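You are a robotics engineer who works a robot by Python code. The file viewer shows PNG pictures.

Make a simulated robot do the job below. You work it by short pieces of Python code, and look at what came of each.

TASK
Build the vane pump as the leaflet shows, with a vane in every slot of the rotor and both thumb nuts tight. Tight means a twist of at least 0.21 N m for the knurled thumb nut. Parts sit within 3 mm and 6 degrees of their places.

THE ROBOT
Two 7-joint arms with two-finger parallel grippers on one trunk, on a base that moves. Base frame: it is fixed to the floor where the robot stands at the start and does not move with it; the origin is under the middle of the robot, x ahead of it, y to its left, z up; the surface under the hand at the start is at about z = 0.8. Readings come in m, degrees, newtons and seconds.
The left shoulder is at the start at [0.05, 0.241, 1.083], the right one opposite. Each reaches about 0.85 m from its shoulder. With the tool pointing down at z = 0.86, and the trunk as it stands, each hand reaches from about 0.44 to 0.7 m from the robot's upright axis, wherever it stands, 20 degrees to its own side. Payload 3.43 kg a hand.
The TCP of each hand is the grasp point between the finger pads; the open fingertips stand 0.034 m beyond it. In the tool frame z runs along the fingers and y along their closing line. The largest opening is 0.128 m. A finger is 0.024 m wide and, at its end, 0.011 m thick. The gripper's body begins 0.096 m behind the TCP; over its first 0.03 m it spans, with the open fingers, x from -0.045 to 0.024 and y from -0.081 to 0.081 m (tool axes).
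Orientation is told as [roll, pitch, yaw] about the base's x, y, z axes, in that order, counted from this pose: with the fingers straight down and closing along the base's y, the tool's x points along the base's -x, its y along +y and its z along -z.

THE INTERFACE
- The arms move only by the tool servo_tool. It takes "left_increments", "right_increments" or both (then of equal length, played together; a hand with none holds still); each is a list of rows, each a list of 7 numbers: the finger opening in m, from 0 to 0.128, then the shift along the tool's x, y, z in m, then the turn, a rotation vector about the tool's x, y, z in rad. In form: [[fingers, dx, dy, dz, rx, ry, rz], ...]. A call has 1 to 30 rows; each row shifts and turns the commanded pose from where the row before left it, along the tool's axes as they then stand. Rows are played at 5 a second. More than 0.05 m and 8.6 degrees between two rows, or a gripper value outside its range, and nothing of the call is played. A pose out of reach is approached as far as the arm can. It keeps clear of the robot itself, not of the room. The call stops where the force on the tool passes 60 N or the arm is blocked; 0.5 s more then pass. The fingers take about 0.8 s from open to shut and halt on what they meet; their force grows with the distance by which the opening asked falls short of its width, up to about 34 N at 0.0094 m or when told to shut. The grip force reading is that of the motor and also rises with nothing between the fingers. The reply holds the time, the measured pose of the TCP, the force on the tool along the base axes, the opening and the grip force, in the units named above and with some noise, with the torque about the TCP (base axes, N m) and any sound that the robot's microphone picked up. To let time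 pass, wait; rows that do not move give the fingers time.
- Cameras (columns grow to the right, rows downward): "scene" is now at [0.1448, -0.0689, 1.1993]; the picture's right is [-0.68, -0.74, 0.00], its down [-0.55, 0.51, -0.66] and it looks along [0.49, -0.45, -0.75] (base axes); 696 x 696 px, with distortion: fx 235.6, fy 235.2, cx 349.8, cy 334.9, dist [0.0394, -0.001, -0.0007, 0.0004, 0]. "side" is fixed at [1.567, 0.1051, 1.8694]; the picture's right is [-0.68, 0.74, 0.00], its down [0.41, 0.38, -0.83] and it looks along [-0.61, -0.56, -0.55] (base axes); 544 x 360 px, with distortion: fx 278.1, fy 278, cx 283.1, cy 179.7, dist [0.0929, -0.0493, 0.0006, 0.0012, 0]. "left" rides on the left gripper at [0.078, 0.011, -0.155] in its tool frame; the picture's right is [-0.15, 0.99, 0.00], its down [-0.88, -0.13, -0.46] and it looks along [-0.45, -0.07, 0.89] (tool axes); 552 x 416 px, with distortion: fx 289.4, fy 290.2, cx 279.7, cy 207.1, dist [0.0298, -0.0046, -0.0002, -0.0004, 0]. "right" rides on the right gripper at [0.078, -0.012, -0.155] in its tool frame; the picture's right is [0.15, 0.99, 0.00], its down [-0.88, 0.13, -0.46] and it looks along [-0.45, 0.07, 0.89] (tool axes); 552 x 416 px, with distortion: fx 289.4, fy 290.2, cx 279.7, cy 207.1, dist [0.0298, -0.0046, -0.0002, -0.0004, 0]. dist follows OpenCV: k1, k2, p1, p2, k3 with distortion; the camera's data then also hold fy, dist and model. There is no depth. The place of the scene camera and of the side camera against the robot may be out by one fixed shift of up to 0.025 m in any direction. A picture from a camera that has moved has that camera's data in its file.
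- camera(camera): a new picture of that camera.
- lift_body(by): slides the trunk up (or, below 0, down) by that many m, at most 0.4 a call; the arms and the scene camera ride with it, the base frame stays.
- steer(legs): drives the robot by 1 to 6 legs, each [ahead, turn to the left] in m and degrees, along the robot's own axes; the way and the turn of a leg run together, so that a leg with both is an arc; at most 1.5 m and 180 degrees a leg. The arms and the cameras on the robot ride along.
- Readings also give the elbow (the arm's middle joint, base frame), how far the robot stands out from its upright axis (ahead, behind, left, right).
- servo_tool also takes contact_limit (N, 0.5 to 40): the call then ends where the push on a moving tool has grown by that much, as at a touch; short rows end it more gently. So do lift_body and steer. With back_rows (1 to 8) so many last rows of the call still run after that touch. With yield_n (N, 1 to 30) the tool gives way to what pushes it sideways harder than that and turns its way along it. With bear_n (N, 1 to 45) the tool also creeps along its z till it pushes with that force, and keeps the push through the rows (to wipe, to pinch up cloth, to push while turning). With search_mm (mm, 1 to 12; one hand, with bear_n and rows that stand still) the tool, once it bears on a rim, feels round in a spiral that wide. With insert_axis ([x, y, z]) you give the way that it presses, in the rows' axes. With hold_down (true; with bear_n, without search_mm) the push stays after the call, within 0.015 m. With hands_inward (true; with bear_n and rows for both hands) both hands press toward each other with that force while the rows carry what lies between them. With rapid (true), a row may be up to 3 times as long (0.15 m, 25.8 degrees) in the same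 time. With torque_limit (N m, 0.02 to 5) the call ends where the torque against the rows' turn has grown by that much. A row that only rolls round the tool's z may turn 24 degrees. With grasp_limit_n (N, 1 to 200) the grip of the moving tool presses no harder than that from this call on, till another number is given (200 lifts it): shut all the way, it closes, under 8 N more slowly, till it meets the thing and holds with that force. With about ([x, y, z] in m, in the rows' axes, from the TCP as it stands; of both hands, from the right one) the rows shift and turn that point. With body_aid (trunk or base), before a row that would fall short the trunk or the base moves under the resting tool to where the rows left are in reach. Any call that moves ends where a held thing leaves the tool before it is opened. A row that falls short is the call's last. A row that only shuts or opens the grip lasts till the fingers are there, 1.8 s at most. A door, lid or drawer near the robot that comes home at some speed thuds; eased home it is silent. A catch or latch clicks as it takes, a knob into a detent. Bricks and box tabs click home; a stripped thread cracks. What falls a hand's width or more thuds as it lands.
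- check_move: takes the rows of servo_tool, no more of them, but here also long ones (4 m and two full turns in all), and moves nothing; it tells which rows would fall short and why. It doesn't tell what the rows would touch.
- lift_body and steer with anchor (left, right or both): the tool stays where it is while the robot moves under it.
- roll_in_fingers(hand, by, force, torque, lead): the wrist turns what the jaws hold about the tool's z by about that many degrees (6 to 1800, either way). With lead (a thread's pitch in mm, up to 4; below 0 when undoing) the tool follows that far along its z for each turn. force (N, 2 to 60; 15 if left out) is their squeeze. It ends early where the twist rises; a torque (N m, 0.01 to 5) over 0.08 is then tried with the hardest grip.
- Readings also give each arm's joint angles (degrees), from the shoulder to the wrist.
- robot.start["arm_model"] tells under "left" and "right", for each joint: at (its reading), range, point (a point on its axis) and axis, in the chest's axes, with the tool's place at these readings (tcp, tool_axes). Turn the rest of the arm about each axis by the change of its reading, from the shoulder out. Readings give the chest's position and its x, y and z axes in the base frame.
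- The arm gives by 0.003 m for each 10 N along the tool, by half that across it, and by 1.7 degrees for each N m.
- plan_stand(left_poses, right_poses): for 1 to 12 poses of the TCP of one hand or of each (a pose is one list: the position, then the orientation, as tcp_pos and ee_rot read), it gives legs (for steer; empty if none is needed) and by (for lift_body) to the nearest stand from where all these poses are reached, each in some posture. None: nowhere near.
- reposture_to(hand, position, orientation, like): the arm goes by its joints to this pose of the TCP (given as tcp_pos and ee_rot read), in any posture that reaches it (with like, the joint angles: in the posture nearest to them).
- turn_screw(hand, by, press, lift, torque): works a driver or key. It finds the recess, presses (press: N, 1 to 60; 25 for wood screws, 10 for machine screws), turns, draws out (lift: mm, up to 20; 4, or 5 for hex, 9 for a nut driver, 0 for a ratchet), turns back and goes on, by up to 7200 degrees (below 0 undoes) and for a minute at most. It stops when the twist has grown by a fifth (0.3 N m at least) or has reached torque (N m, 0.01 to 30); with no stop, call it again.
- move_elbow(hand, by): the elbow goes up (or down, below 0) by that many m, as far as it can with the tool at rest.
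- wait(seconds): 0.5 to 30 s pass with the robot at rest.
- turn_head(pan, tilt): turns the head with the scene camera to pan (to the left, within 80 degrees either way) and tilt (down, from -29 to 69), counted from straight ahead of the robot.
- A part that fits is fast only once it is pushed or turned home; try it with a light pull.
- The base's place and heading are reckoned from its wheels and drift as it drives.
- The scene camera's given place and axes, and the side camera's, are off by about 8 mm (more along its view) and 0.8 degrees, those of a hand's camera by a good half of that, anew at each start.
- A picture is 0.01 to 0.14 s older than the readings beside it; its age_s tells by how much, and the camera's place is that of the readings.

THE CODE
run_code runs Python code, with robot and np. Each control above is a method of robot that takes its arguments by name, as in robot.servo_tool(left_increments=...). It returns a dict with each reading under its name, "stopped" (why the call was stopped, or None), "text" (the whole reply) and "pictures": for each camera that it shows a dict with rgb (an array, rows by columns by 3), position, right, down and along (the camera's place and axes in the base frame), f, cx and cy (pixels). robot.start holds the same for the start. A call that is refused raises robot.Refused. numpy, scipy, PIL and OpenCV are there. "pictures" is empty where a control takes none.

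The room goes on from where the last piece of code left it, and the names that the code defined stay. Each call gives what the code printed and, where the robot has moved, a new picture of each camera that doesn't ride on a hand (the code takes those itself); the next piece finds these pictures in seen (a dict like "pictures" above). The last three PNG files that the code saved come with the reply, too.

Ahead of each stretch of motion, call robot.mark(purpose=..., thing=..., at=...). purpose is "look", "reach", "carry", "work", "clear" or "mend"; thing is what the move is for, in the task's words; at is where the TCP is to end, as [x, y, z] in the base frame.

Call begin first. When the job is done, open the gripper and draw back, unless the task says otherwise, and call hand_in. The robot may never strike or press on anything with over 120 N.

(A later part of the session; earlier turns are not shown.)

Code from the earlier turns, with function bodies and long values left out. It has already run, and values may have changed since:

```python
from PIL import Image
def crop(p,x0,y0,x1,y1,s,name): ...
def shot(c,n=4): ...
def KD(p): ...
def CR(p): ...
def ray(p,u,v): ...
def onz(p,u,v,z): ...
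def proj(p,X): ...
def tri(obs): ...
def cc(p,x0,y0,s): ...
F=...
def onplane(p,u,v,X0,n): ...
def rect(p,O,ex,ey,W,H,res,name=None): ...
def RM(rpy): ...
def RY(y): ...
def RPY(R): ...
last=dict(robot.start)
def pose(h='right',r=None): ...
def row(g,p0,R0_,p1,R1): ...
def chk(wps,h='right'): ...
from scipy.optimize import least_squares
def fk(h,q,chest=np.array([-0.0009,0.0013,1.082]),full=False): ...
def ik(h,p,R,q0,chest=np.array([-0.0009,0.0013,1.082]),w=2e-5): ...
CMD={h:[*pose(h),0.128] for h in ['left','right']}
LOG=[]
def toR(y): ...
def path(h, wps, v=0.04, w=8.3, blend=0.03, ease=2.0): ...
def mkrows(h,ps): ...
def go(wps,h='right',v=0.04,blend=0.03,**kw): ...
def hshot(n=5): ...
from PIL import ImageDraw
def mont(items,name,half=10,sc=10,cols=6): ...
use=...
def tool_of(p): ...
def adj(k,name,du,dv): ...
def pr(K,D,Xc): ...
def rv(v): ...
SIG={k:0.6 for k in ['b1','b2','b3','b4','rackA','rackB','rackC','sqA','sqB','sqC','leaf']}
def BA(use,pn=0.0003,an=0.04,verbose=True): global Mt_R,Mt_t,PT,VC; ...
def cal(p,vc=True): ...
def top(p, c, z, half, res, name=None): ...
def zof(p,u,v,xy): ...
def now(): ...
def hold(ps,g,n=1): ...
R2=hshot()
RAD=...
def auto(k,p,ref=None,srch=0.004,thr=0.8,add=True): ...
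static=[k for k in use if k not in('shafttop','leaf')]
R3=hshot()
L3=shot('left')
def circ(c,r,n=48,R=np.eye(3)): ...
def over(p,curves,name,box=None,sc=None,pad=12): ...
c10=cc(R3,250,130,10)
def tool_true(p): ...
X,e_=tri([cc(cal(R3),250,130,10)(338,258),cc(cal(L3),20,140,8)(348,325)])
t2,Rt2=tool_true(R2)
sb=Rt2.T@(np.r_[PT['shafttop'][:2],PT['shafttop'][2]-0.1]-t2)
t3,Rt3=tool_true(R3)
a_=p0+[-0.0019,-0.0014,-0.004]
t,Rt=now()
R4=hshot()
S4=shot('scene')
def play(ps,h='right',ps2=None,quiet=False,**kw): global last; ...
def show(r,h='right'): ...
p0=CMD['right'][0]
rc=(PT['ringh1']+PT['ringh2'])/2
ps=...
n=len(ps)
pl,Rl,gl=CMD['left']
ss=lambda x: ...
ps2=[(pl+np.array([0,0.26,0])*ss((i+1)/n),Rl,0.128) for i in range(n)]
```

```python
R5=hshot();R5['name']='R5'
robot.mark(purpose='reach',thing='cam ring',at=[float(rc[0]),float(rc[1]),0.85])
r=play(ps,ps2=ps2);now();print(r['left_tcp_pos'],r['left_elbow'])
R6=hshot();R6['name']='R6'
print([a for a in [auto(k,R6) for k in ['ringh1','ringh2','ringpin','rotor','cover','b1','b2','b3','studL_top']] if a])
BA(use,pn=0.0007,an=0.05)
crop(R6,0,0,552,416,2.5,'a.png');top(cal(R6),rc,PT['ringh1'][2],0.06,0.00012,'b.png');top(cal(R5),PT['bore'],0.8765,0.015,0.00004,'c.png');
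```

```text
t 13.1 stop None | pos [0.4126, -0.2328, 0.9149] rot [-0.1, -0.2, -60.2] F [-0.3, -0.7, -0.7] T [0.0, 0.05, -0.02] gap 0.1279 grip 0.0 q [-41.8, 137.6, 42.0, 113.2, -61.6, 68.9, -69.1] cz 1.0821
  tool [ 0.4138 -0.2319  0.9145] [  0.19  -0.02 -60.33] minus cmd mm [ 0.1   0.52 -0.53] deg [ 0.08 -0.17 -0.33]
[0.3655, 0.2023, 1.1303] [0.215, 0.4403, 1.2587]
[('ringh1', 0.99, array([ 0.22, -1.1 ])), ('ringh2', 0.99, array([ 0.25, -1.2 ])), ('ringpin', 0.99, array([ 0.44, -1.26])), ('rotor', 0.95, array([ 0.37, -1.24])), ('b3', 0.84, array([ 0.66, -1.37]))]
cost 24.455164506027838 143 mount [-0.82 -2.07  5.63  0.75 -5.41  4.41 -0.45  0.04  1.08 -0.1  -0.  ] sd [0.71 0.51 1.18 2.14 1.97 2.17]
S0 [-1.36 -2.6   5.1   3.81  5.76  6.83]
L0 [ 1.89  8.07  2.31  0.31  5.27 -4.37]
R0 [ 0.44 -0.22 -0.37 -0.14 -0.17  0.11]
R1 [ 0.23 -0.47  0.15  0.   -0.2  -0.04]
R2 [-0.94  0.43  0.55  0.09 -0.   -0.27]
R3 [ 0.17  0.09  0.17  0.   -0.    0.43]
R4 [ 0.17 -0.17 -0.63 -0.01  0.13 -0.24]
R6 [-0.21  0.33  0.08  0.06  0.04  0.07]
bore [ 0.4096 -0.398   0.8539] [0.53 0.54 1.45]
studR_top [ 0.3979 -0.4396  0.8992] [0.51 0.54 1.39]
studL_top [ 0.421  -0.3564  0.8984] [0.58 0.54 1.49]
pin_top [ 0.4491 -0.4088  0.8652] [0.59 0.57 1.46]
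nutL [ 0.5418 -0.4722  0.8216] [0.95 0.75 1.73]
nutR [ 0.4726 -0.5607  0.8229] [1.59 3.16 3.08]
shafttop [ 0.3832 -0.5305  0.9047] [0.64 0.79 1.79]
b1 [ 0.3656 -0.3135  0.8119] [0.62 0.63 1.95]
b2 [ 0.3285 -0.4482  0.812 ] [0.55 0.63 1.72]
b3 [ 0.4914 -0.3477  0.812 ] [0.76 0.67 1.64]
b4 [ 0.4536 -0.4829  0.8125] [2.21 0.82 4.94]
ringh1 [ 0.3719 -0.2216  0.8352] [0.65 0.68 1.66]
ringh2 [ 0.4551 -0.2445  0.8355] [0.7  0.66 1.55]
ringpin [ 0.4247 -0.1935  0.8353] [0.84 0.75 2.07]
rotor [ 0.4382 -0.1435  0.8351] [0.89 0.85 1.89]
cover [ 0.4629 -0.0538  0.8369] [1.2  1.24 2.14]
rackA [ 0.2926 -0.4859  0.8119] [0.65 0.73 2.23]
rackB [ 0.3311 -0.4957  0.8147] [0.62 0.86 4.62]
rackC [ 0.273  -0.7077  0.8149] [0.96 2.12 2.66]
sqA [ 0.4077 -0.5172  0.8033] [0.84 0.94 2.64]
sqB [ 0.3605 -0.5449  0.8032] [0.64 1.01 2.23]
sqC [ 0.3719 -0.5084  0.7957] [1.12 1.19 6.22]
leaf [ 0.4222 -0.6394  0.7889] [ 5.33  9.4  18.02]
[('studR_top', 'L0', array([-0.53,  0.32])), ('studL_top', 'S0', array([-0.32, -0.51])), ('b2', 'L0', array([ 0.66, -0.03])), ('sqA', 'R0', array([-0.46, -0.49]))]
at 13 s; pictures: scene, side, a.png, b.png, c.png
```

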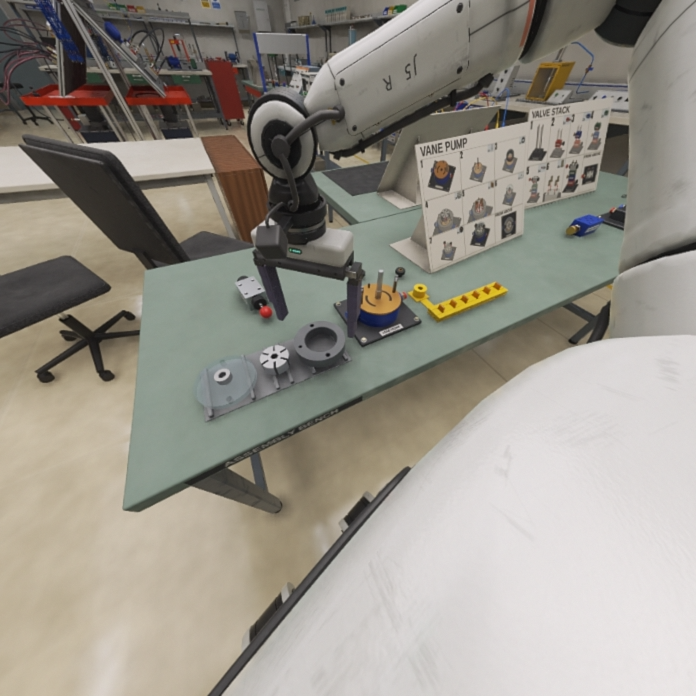

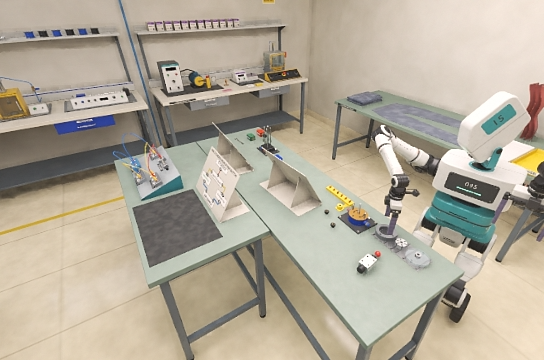

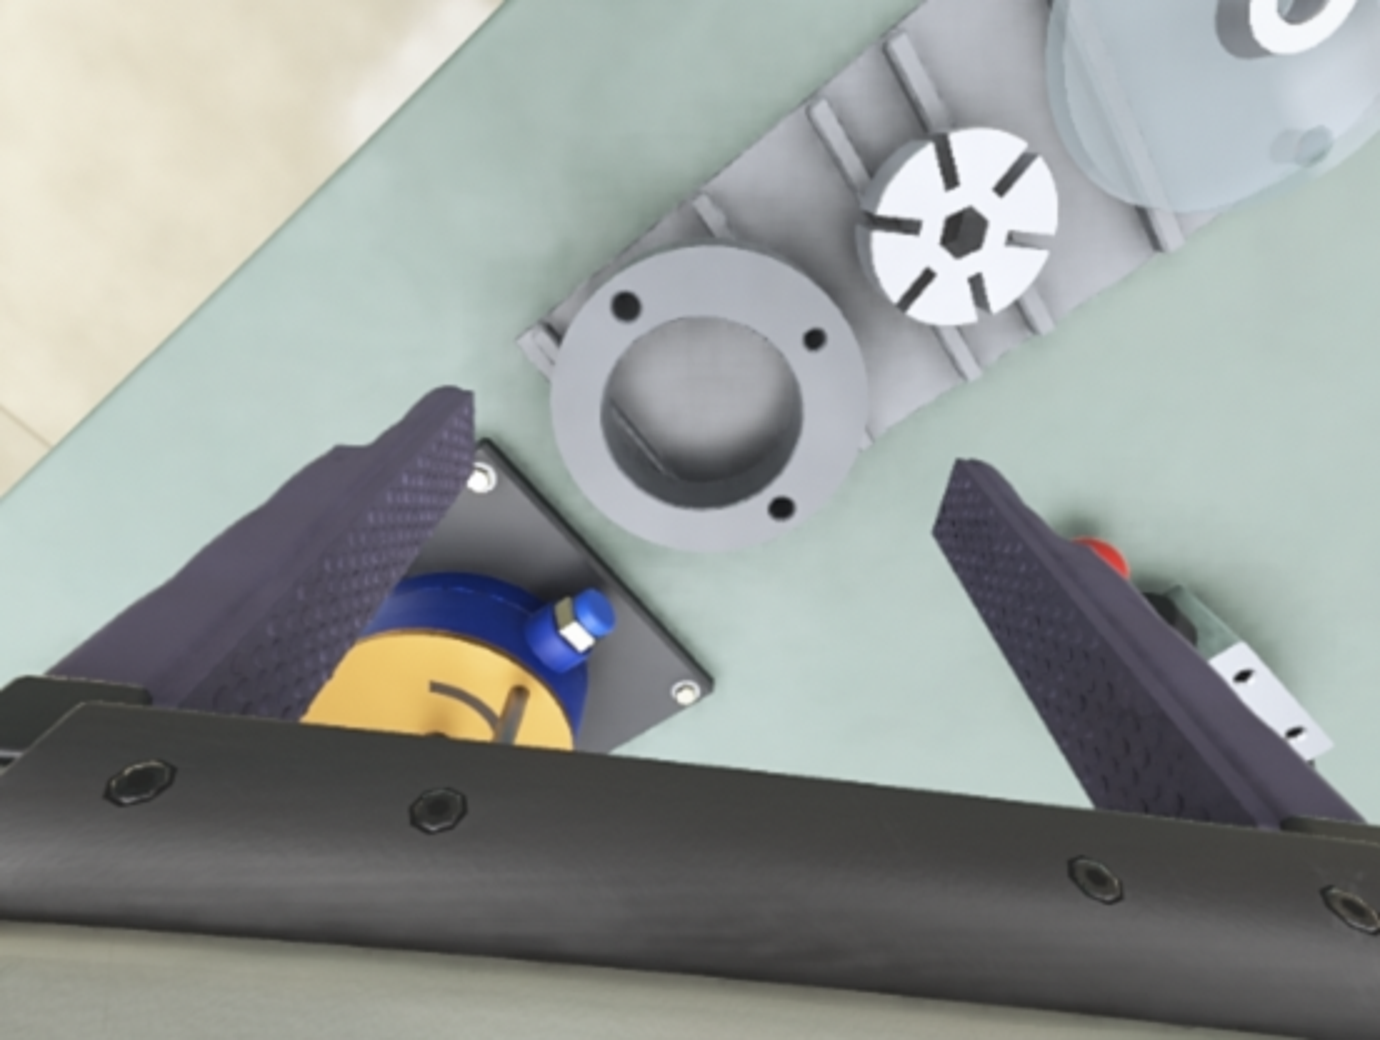

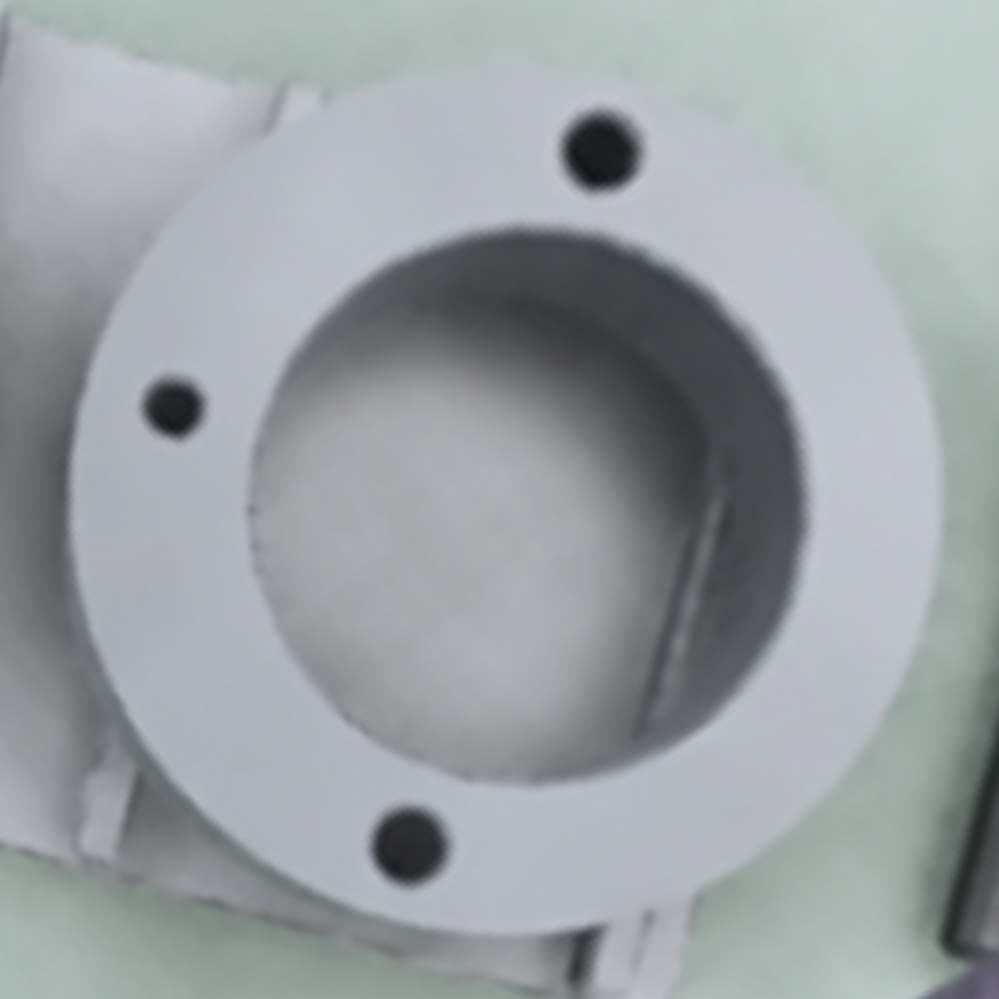

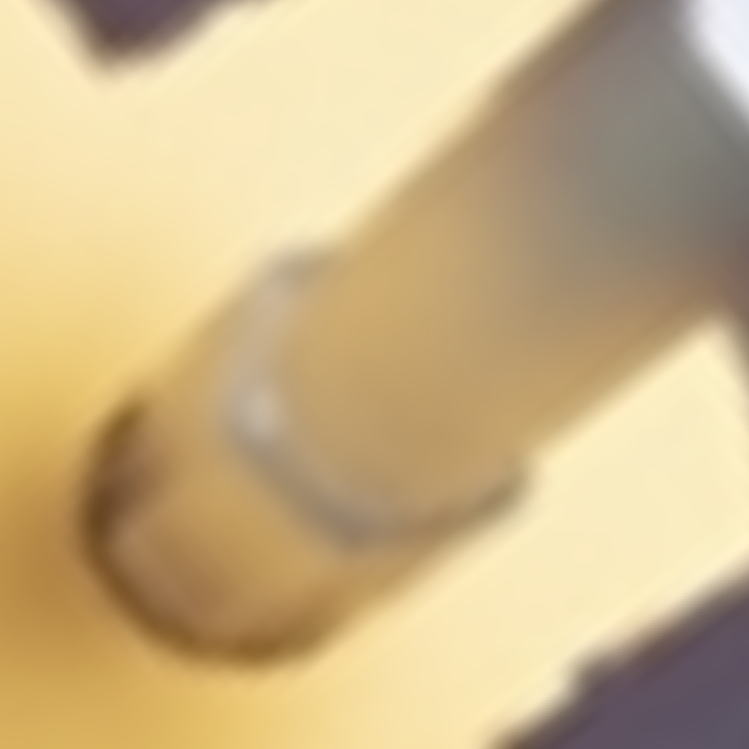

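```python
rc=(PT['ringh1']+PT['ringh2'])/2
ps=path('right',[((rc[0],rc[1]-0.0003,0.851),-60,0.120)],v=0.025)
r=play(hold(ps,0.09,1));now()
R7=hshot();R7['name']='R7'
def loc(p,keys,srch=0.004,thr=0.85,pr_=True):
    # place a hand picture by fixed landmarks
    VC.pop(p.get('name'),None);q=cal(p);ob=[]
    for k in keys:
        a=auto(k,p,srch=srch,thr=thr,add=False)
        if a: ob.append((k,proj(q,PT[k]+np.r_[a[2]*1e-3,0])[0]))
    t,Rt=tool_of(p);K,D=KD(p)
    def cam(x): R=rv(x[3:]*1e-3)@Rt;return t+x[:3]*1e-3+R@Mt_t,R@Mt_R
    def f(x):
        c,R=cam(x);return np.concatenate([(pr(K,D,(PT[k]-c)@R)-uv)/SIG.get(k,.25) for k,uv in ob]+[x[:3]/.7,x[3:]/.7])
    so=least_squares(f,np.zeros(6),loss='soft_l1',f_scale=2);VC[p['name']]=cam(so.x)
    if pr_: print('loc',p['name'],so.x.round(2),[(k,round(float(np.linalg.norm(so.fun[2*i:2*i+2])*SIG.get(k,.25)),2)) for i,(k,_) in enumerate(ob)])
    return tool_true(p)
t7,Rt7=loc(R7,['rotor','b3','b1'])
hh=[auto(k,R7,add=False) for k in ['ringh1','ringh2','ringpin']];print(hh)
crop(R7,0,0,552,416,2.5,'a.png')
```

```text
t 15.2 stop None | pos [0.413, -0.233, 0.8504] rot [0.0, -0.1, -59.9] F [0.5, 1.0, 0.1] T [0.01, -0.04, 0.04] gap 0.1035 grip 33.7 q [-48.5, 139.0, 38.0, 114.7, -68.3, 59.9, -66.5] cz 1.0822
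  tool [ 0.4131 -0.2355  0.8514] [  0.04  -0.04 -59.98] minus cmd mm [-0.42 -2.13  0.37] deg [-0.01 -0.06  0.02]
loc R7 [ 0.39  2.38  0.41  0.06 -0.02 -0.  ] [('rotor', 0.08)]
[('ringh1', 0.99, array([-0.23, -0.14])), ('ringh2', 1.0, array([-0.01, -0.32])), ('ringpin', 0.99, array([-0.24, -0.21]))]
at 15 s; pictures: scene, side, a.png
```

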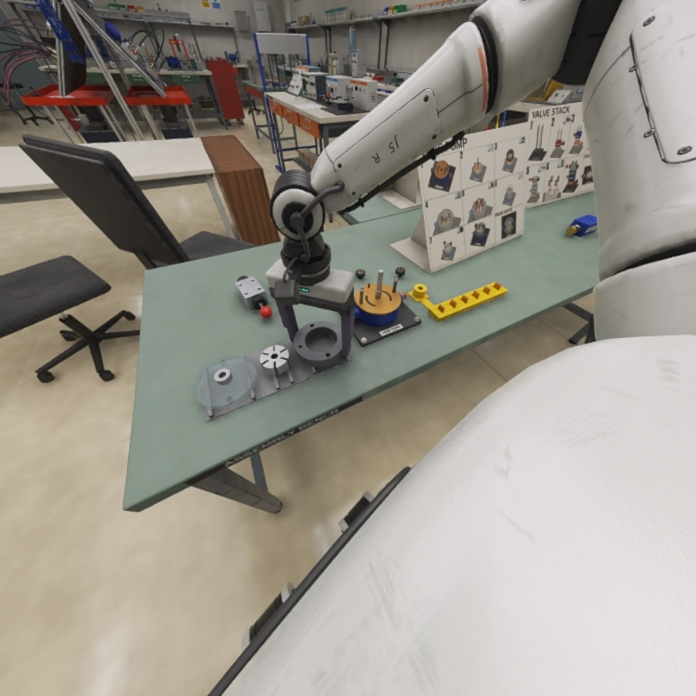

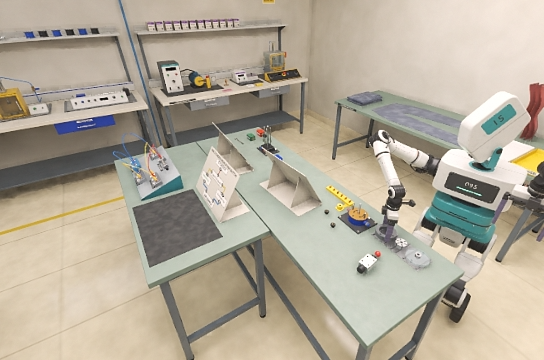

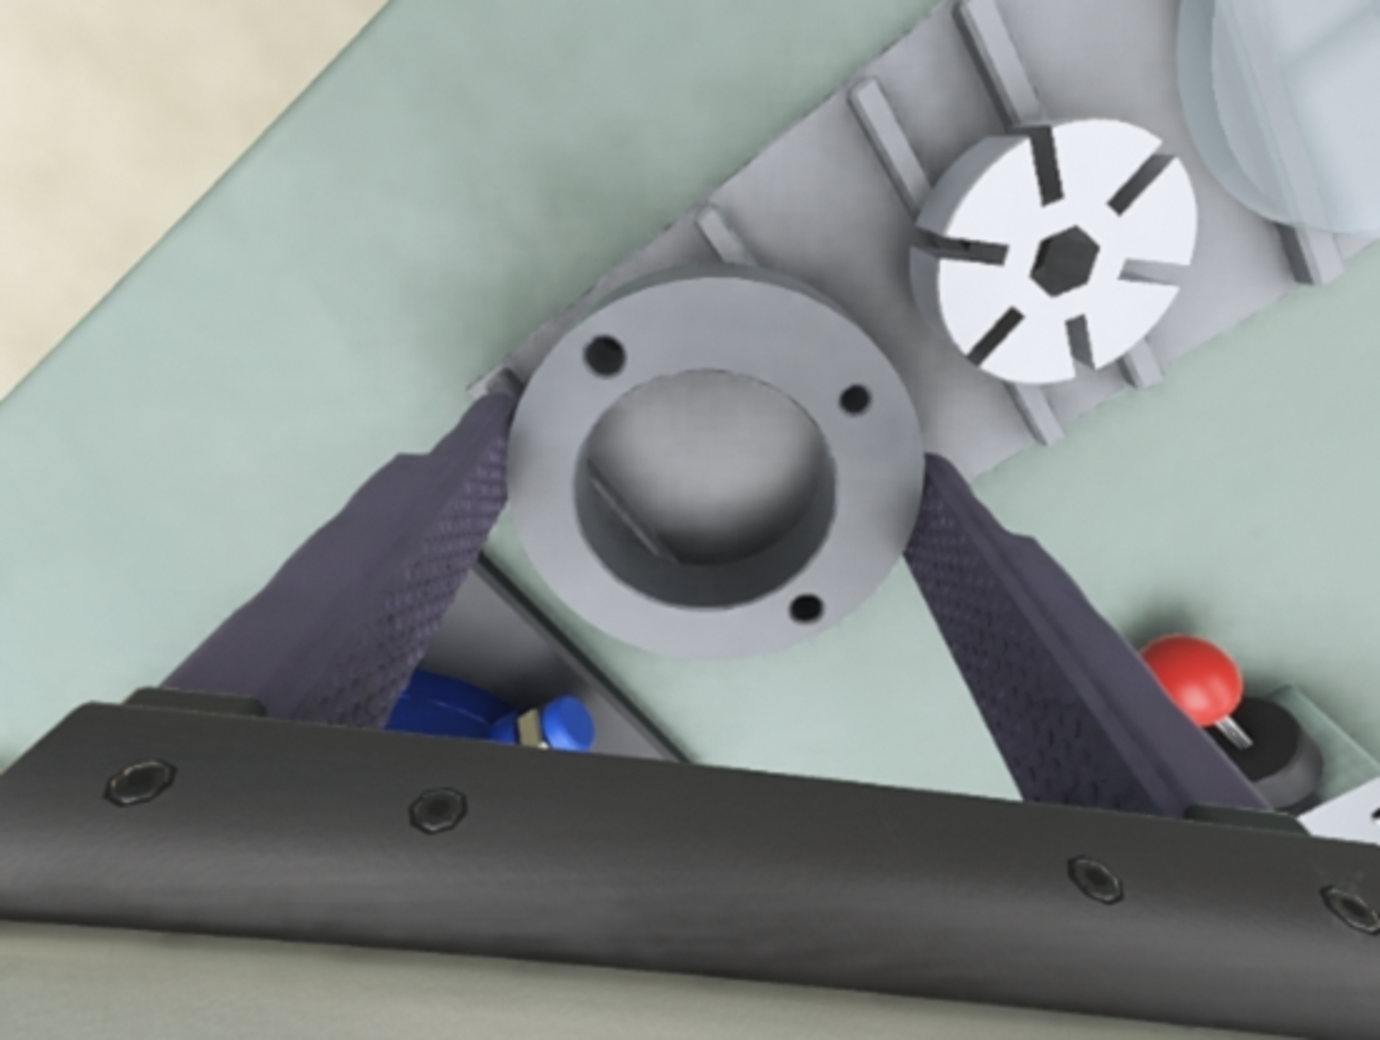

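```python
Hk=['ringh1','ringh2','ringpin']
Ht=np.array([Rt7.T@(PT[k]+np.r_[a[2]*1e-3,0]-t7) for k,a in zip(Hk,hh)]);print(Ht)
ang=lambda d:np.degrees(np.arctan2(d[1],d[0]))
def ringpose(zb):
    C=(PT['studL_top']+PT['studR_top'])/2
    y=ang(PT['studR_top']-PT['studL_top'])-ang(RY(0)@(Ht[1]-Ht[0]))
    return np.r_[C[:2],zb+0.024]-RY(y)@(Ht[0]+Ht[1])/2,y
tg,y=ringpose(0.905);print(tg,y)
p0=CMD['right'][0]
robot.mark(purpose='carry',thing='cam ring',at=[float(tg[0]),float(tg[1]),0.894])
ps=path('right',[((p0[0],p0[1],0.885),-60,0.09,0.02),((p0[0],p0[1]-0.03,0.985),-90,0.09,0.03),((tg[0],tg[1],0.985),y+5,0.09,0.03),(tg,y,0.09,0.02)],blend=0.025)
print(len(ps),robot.check_move(right_increments=mkrows('right',ps))['text'])
r=play(ps);now()
R8=hshot();R8['name']='R8'
print([a for a in [auto(k,R8,srch=0.005) for k in ['b1','b2','b3','b4','nutL','nutR','rotor','sqB','sqA','rackA','rackC']] if a])
crop(R8,0,0,552,416,2.5,'a.png')
S8=shot('scene');crop(S8,330,230,440,340,8,'b.png')
```

```text
[[ 0.0308 -0.0305  0.0165]
 [-0.031   0.0302  0.0163]
 [ 0.0286  0.0292  0.0165]]
[ 0.4096 -0.3981  0.9454] -150.03104660528805
16 every row is in reach
t 19.4 stop None | pos [0.4088, -0.3984, 0.944] rot [0.0, 0.0, -150.0] F [0.7, -0.6, -8.6] T [0.03, 0.0, -0.02] gap 0.1035 grip 33.9 q [-20.6, 124.2, 17.0, 105.1, -60.5, 75.9, -7.2] cz 1.0828
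  tool [ 0.4093 -0.3979  0.9438] [   0.22   -0.12 -150.12] minus cmd mm [-0.38  0.19 -1.62] deg [-0.25 -0.01 -0.09]
[('b1', 0.92, array([-0.78, -1.63])), ('b3', 0.92, array([-0.92, -1.46])), ('b4', 0.87, array([-0.03, -0.87])), ('nutL', 0.96, array([-0.74, -1.08])), ('nutR', 0.93, array([ 0.13, -1.67])), ('rackA', 0.93, array([-3.22, -3.29]))]
at 19 s; pictures: scene, side, a.png, b.png
```

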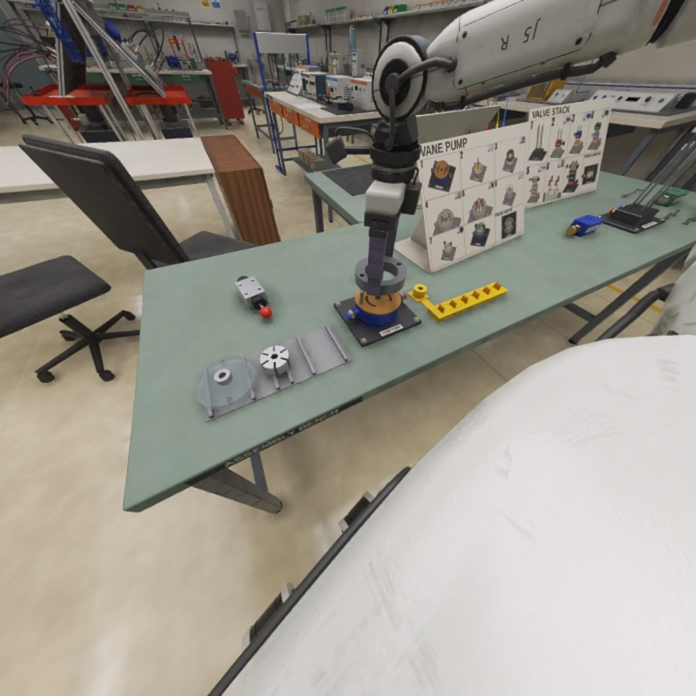

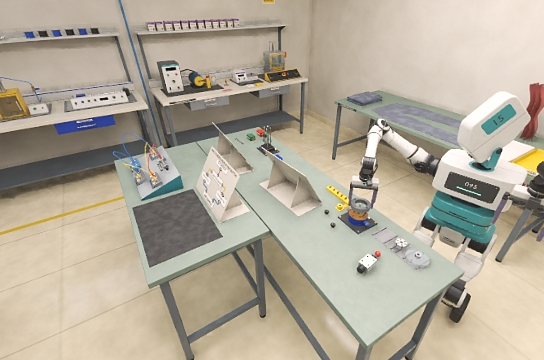

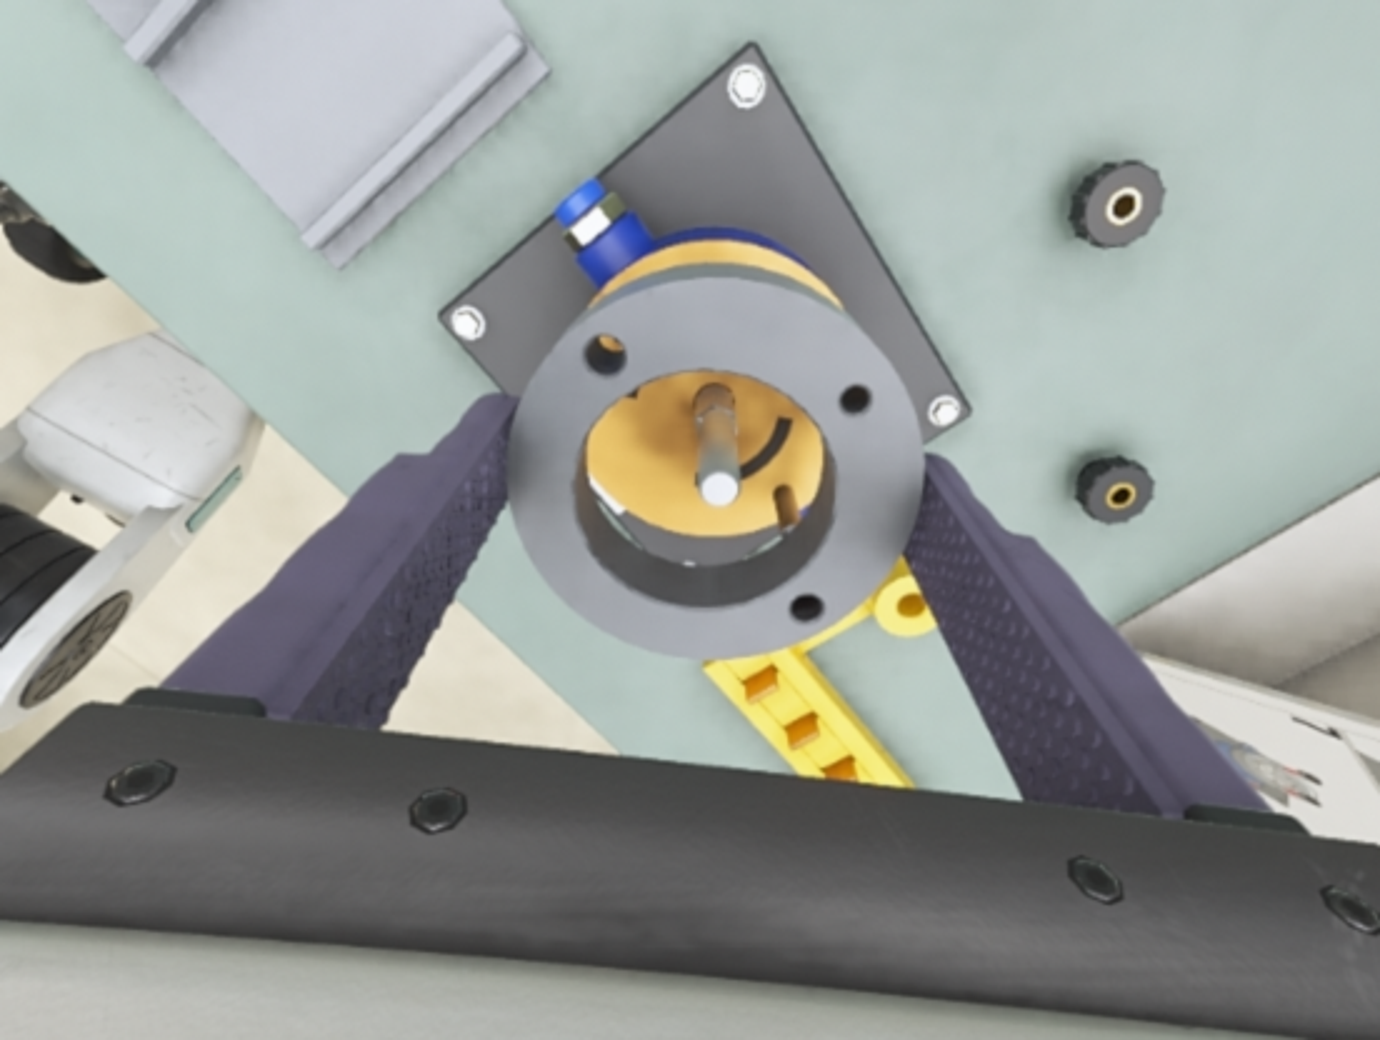

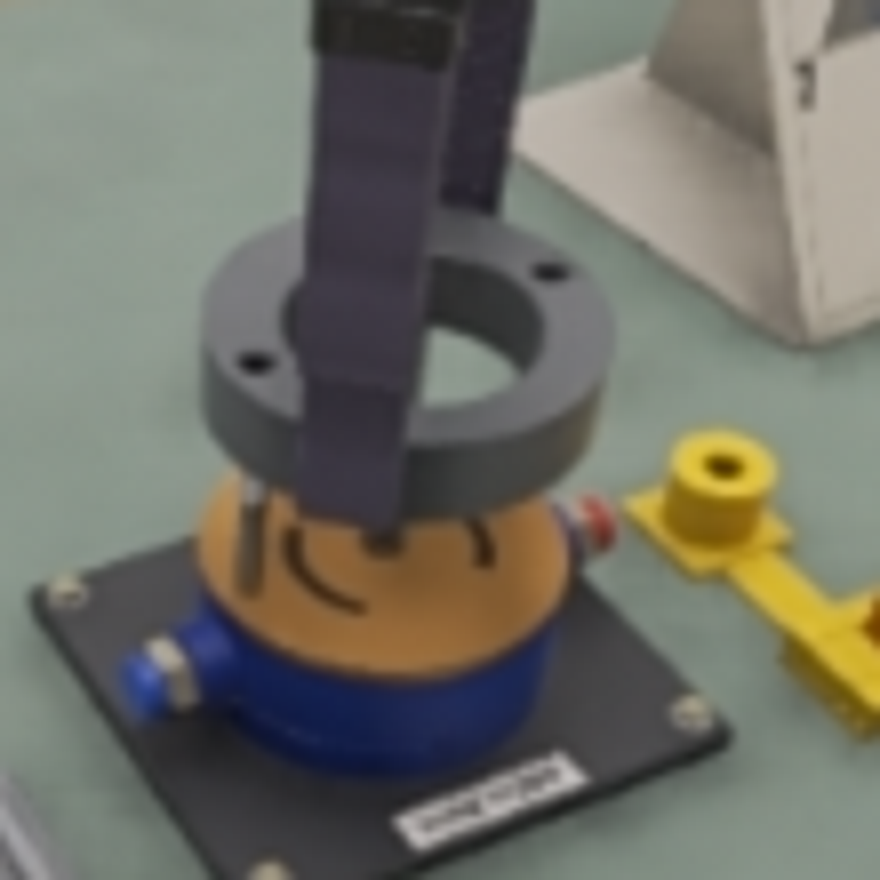

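```python
F['rackA']=[o for o in F['rackA'] if o[0] is not R8]
def blob(p,X,rad,bright=True):
    q=cal(p);res=0.0001;X=np.array(X,float)
    for it in range(3):
        im=top(q,X,X[2],rad+1e-7,res).astype(float);g=im.min(2) if bright else -im.max(2)
        n=g.shape[0];a=np.arange(n)-n/2+.5;gx,gy=np.meshgrid(a,a);rr=np.hypot(gx,gy)*res
        hi=np.percentile(g[rr<rad*.5],75);lo=np.percentile(g[(rr>rad*.85)&(rr<rad)],70)
        m=(g>(hi+lo)/2)&(rr<rad);X=X+np.array([-gy[m].mean(),-gx[m].mean(),0])*res
    return (p,*proj(q,X)[0]),X,np.sqrt(m.sum()/np.pi)*res*2
print([a for a in [auto(k,R5) for k in ['studR_top','studL_top','b1','b2','b3','ringh2']] if a])
b5=blob(R5,[0.4096,-0.398,0.9255],0.007);b8=blob(R8,[0.4096,-0.398,0.9255],0.007);print(b5[1:],b8[1:])
F['shaft2']=[b5[0],b8[0]];use.append('shaft2');RAD['shaft2']=0.006
BA(use,pn=0.0009,an=0.05,verbose=False)
for k in ['bore','shaft2','studL_top','studR_top','pin_top']: print(k,PT[k])
t7,Rt7=loc(R7,['rotor']);hh=[auto(k,R7,add=False) for k in Hk]
Ht=np.array([Rt7.T@(PT[k]+np.r_[a[2]*1e-3,0]-t7) for k,a in zip(Hk,hh)]);print(Ht)
t8,Rt8=tool_true(R8);Hw=t8+Ht@Rt8.T
for h_,k in zip(Hw,['studL_top','studR_top','pin_top']): print(k,(h_-PT[k])*1e3,(h_+Rt8[:,2]*.024-PT[k])*1e3)
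print(t8,RPY(Rt8),CMD['right'][0])
over(cal(R8),[circ(Hw[0],.0046),circ(Hw[1],.0046),circ(Hw[2],.0036),circ(PT['bore'],.0523),circ(np.r_[PT['studR_top'][:2],PT['bore'][2]],.0035),circ(PT['studL_top'],.003)],'a.png')
```

```text
[('studL_top', 0.99, array([-0.54, -0.46])), ('b1', 0.98, array([-0.57, -0.71])), ('b2', 0.99, array([-0.45, -0.39])), ('b3', 0.99, array([-0.43, -0.5 ])), ('ringh2', 1.0, array([-0.71, -0.65]))]
(array([ 0.4089, -0.3983,  0.9255]), np.float64(0.008820143773392724)) (array([ 0.41  , -0.399 ,  0.9255]), np.float64(0.009323307552530356))
cost 25.092754173909533 164 mount [-0.84 -1.82  5.45  2.02 -4.82  4.79 -0.42  0.07  1.11 -0.1  -0.  ] sd [0.68 0.42 1.15 1.66 1.93 2.36]
S0 [-0.97 -2.75  5.37  3.45  7.32  6.71]
L0 [ 1.82  7.77  2.33  0.21  5.77 -4.11]
R0 [ 0.47 -0.12 -0.52  0.02 -0.07  0.15]
R1 [ 0.11 -0.64  0.2  -0.03 -0.2  -0.01]
R2 [-1.17  0.25  0.65  0.05 -0.05 -0.27]
R3 [ 0.09 -0.16  0.01 -0.13  0.06  0.49]
R4 [ 0.05 -0.44 -0.82 -0.06  0.18 -0.15]
R5 [ 0.33  0.25  0.12  0.08 -0.06 -0.14]
R8 [ 0.32  0.88  0.21  0.13 -0.06 -0.08]
R6 [-0.38 -0.    0.03 -0.    0.04  0.07]
[('studL_top', 'S0', array([-0.32, -0.53])), ('b2', 'L0', array([ 0.64, -0.1 ])), ('sqA', 'R0', array([-0.43, -0.53]))]
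bore [ 0.4093 -0.3982  0.8541]
shaft2 [ 0.4098 -0.3987  0.924 ]
studL_top [ 0.4208 -0.3566  0.8986]
studR_top [ 0.3977 -0.4397  0.8993]
pin_top [ 0.4489 -0.4089  0.8653]
loc R7 [ 0.15  2.04  0.28  0.04 -0.01  0.01] [('rotor', 0.07)]
[[ 0.0309 -0.0305  0.0163]
 [-0.0309  0.0302  0.0162]
 [ 0.0286  0.0292  0.0164]]
studL_top [ 0.3821  1.2987 28.9696] [0.3871 1.1978 4.9698]
studR_top [ 0.1253  1.0509 28.6413] [0.1304 0.9499 4.6415]
pin_top [ 0.1256  0.7379 62.322 ] [ 0.1306  0.6369 38.3222]
[ 0.4096 -0.3971  0.944 ] [   0.215    -0.1096 -150.1278] [ 0.4096 -0.3981  0.9454]
a.png [211, 83, 359, 260] 5
at 19 s; pictures: a.png
```

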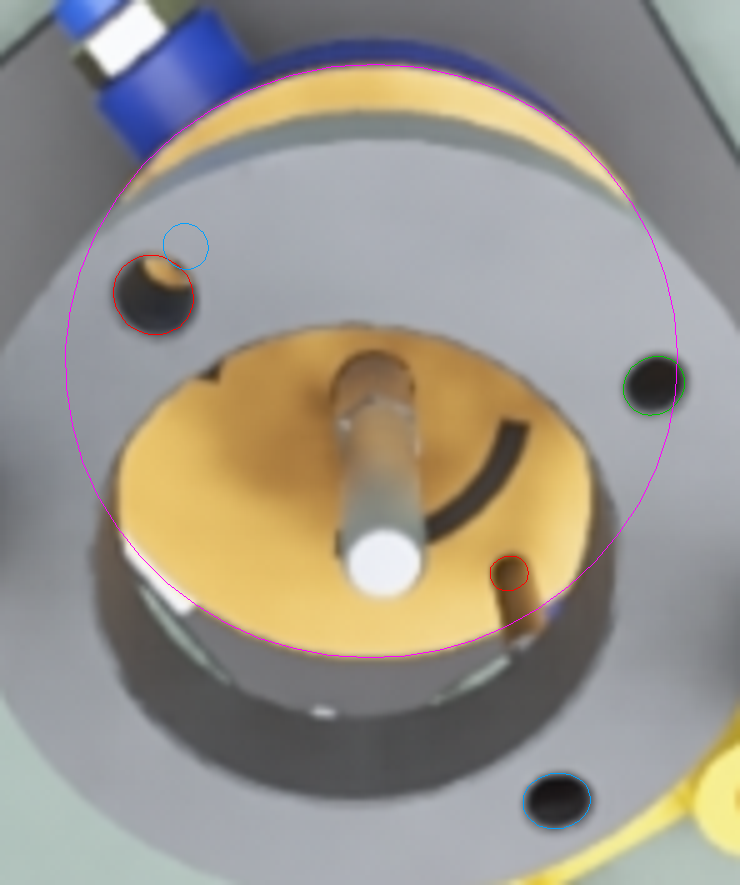

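```python
p0=CMD['right'][0];a_=p0+[-0.0002,-0.0010,-0.002];y=y+0.1
r=go([(a_,y,0.09,0.003),(a_-[0,0,0.054],y,0.09,0.0045)],blend=0.001,contact_limit=9);t,Rt=now();print((t+Ht@Rt.T))
R9=hshot();R9['name']='R9';S9=shot('scene')
crop(S9,330,230,440,340,8,'b.png');crop(R9,190,80,390,280,5,'c.png')
```

```text
t 23.1 stop stopped in row 15 (right hand): the force on the tool changed by as much as was asked; the commanded pose now lies on the row's line, as far along as the tool got | pos [0.4092, -0.3996, 0.8923] rot [-0.1, 0.0, -150.0] F [-1.5, 0.4, -4.2] T [0.06, -0.16, 0.03] gap 0.1035 grip 34.3 q [-26.1, 122.9, 15.0, 107.0, -64.6, 68.8, -5.8] cz 1.0828
  tool [ 0.4085 -0.3999  0.8936] [   0.06    0.03 -150.18] minus cmd mm [-0.9  -0.79 -0.  ] deg [-0.04 -0.05 -0.25]
[[ 0.4202 -0.3581  0.8772]
 [ 0.3968 -0.4414  0.8774]
 [ 0.4479 -0.411   0.8772]]
at 23 s; pictures: scene, side, b.png, c.png
```

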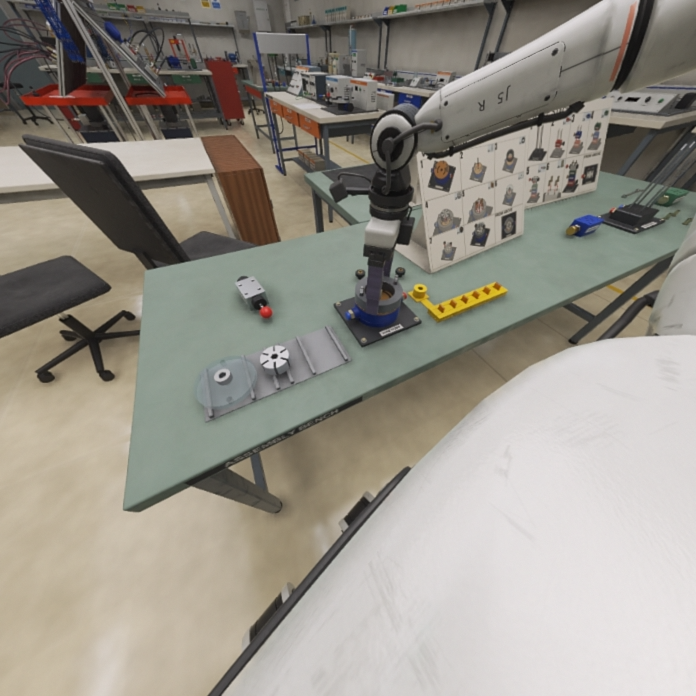

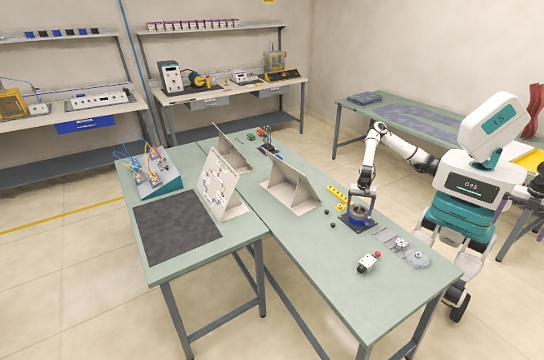

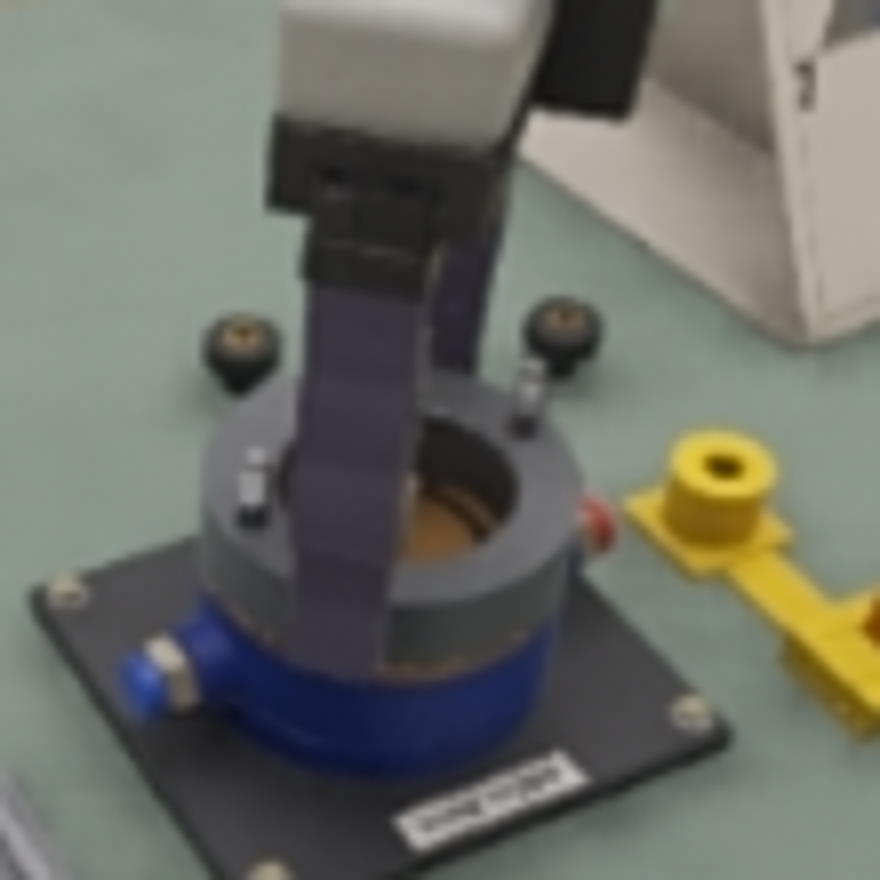

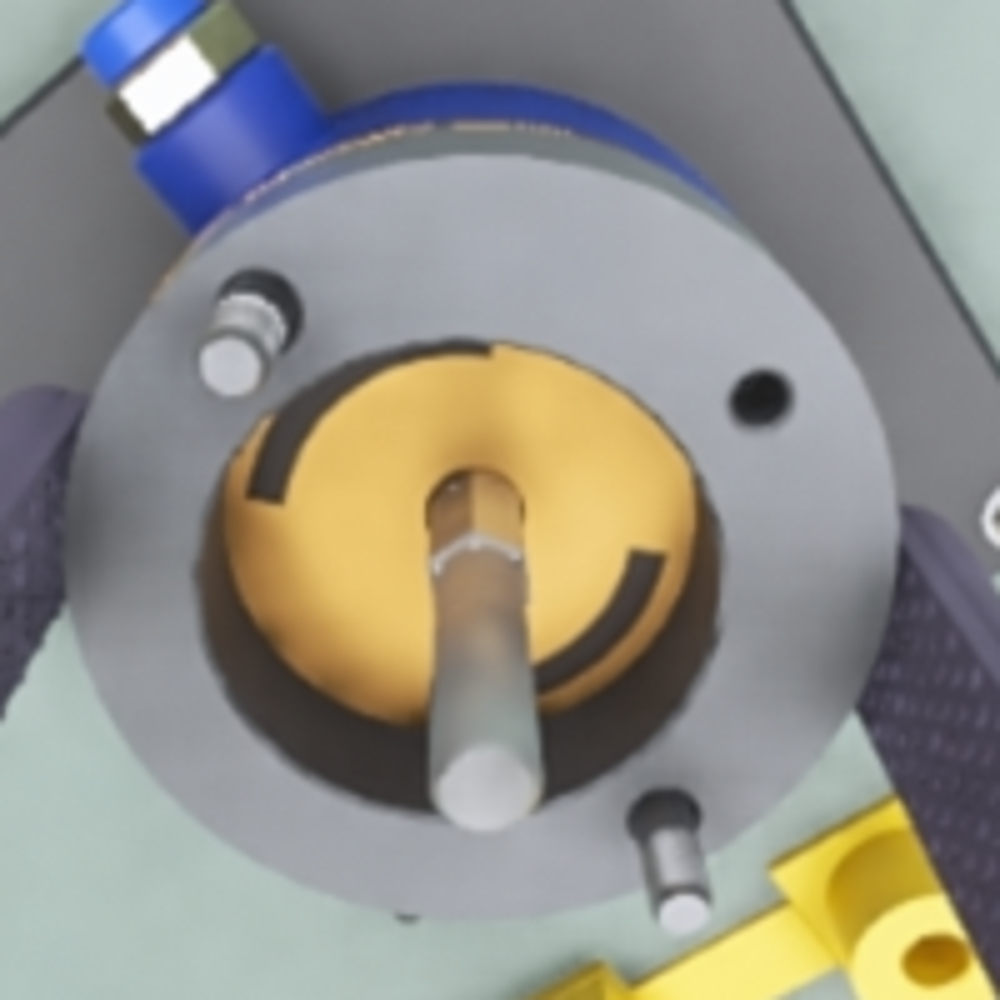

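```python
print([a for a in [auto(k,R9,srch=0.005) for k in ['b1','b3','nutL','nutR','studL_top','studR_top']] if a])
print(auto('rotor',R7))
BA(use,pn=0.0009,an=0.05,verbose=False)
print(tool_true(R9)[0],CMD['right'][0],PT['rotor'],PT['bore'])
top(cal(R9),PT['bore'],0.8755,0.012,0.00003,'a.png')
top(cal(R7),PT['rotor'],PT['rotor'][2],0.032,0.00008,'b.png')
def sample(p,X):
    uv=pr(*KD(p),(X-p['position'])@CR(p));sh=uv.shape[:-1];uv=uv.reshape(-1,2)
    from scipy.ndimage import map_coordinates
    return np.stack([map_coordinates(p['rgb'][...,c].astype(float),[uv[:,1],uv[:,0]],order=1) for c in range(3)],-1).reshape(*sh,3)
def slots(p,c,a0,ks=range(6),r0=0.015,r1=0.025):
    out=[]
    for k in ks:
        a=np.radians(a0+60*k);e=np.array([np.cos(a),np.sin(a),0]);n=np.array([-e[1],e[0],0])
        rr=np.linspace(r0,r1,21);tt=np.linspace(-.005,.005,201)
        g=sample(p,c+rr[:,None,None]*e+tt[None,:,None]*n)[...,2].mean(0)
        th=(np.r_[g[:20],g[-20:]].mean()+np.percentile(g,15))/2;i=np.where(g<th)[0]
        out.append((k,(tt[i[0]]+tt[i[-1]])/2,tt[i[-1]]-tt[i[0]],n))
    A=np.array([[o[3][0],o[3][1],(r0+r1)/2] for o in out]);b=np.array([o[1] for o in out]);x=np.linalg.lstsq(A,b,rcond=None)[0]
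    print('off',(b*1e3).round(2),'res',((A@x-b)*1e3).round(2),'w',[round(o[2]*1e3,2) for o in out])
    return c+np.r_[x[:2],0],a0+np.degrees(x[2])
for p in [R6,R7]: print(slots(cal(p),PT['rotor'],32))
```

```text
[('b1', 0.98, array([-1.17, -0.98])), ('b3', 0.99, array([-0.91, -1.19])), ('nutL', 0.98, array([-0.93, -1.29])), ('nutR', 0.99, array([-1.14, -1.2 ])), ('studL_top', 0.88, array([-1.71, -1.22])), ('studR_top', 0.83, array([-1.29, -1.84]))]
('rotor', 0.99, array([-0.01, -0.03]))
cost 29.488815551812863 178 mount [-0.88 -1.92  5.36  1.71 -4.42  4.67 -0.4   0.07  1.13 -0.1  -0.  ] sd [0.55 0.39 1.14 1.45 1.49 2.25]
S0 [-0.47 -4.43  5.94  4.96  8.08  7.23]
L0 [ 1.51  5.55  2.96  2.75  5.6  -3.54]
R0 [ 0.64 -0.29 -0.72  0.01 -0.12  0.06]
R1 [ 0.09 -0.66  0.12 -0.02 -0.12  0.03]
R2 [-1.17  0.27  0.72  0.08  0.08 -0.24]
R3 [-0.05 -0.47  0.1  -0.17  0.04  0.55]
R4 [-0.07 -0.73 -0.62 -0.13  0.19 -0.11]
R9 [ 0.58  0.95 -0.36 -0.31 -0.18 -0.05]
R5 [ 0.26  0.01  0.14  0.06 -0.06 -0.14]
R8 [-0.14  0.62  0.06  0.3  -0.   -0.16]
R6 [-0.51 -0.8   0.18 -0.05  0.05  0.1 ]
R7 [ 0.2   1.33  0.29  0.04 -0.01  0.01]
[('studL_top', 'S0', array([-0.3 , -0.67])), ('b2', 'L0', array([ 0.65, -0.08])), ('sqA', 'R0', array([-0.42, -0.52]))]
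[ 0.4091 -0.399   0.8932] [ 0.4094 -0.3991  0.8936] [ 0.4375 -0.1447  0.836 ] [ 0.409  -0.3983  0.8549]
off [-0.35 -0.45 -0.3  -0.05  0.13  0.05] res [ 0.05 -0.01 -0.02  0.02  0.01 -0.05] w [np.float64(4.2), np.float64(4.0), np.float64(4.1), np.float64(4.0), np.float64(3.95), np.float64(4.0)]
(array([ 0.4378, -0.1447,  0.836 ]), np.float64(31.534471791456205))
off [-0.35 -0.4  -0.3  -0.05  0.13  0.05] res [ 0.07 -0.04 -0.01  0.02  0.   -0.05] w [np.float64(4.4), np.float64(4.1), np.float64(4.2), np.float64(4.2), np.float64(4.05), np.float64(4.2)]
(array([ 0.4378, -0.1447,  0.836 ]), np.float64(31.55834503291999))
at 23 s; pictures: a.png, b.png
```

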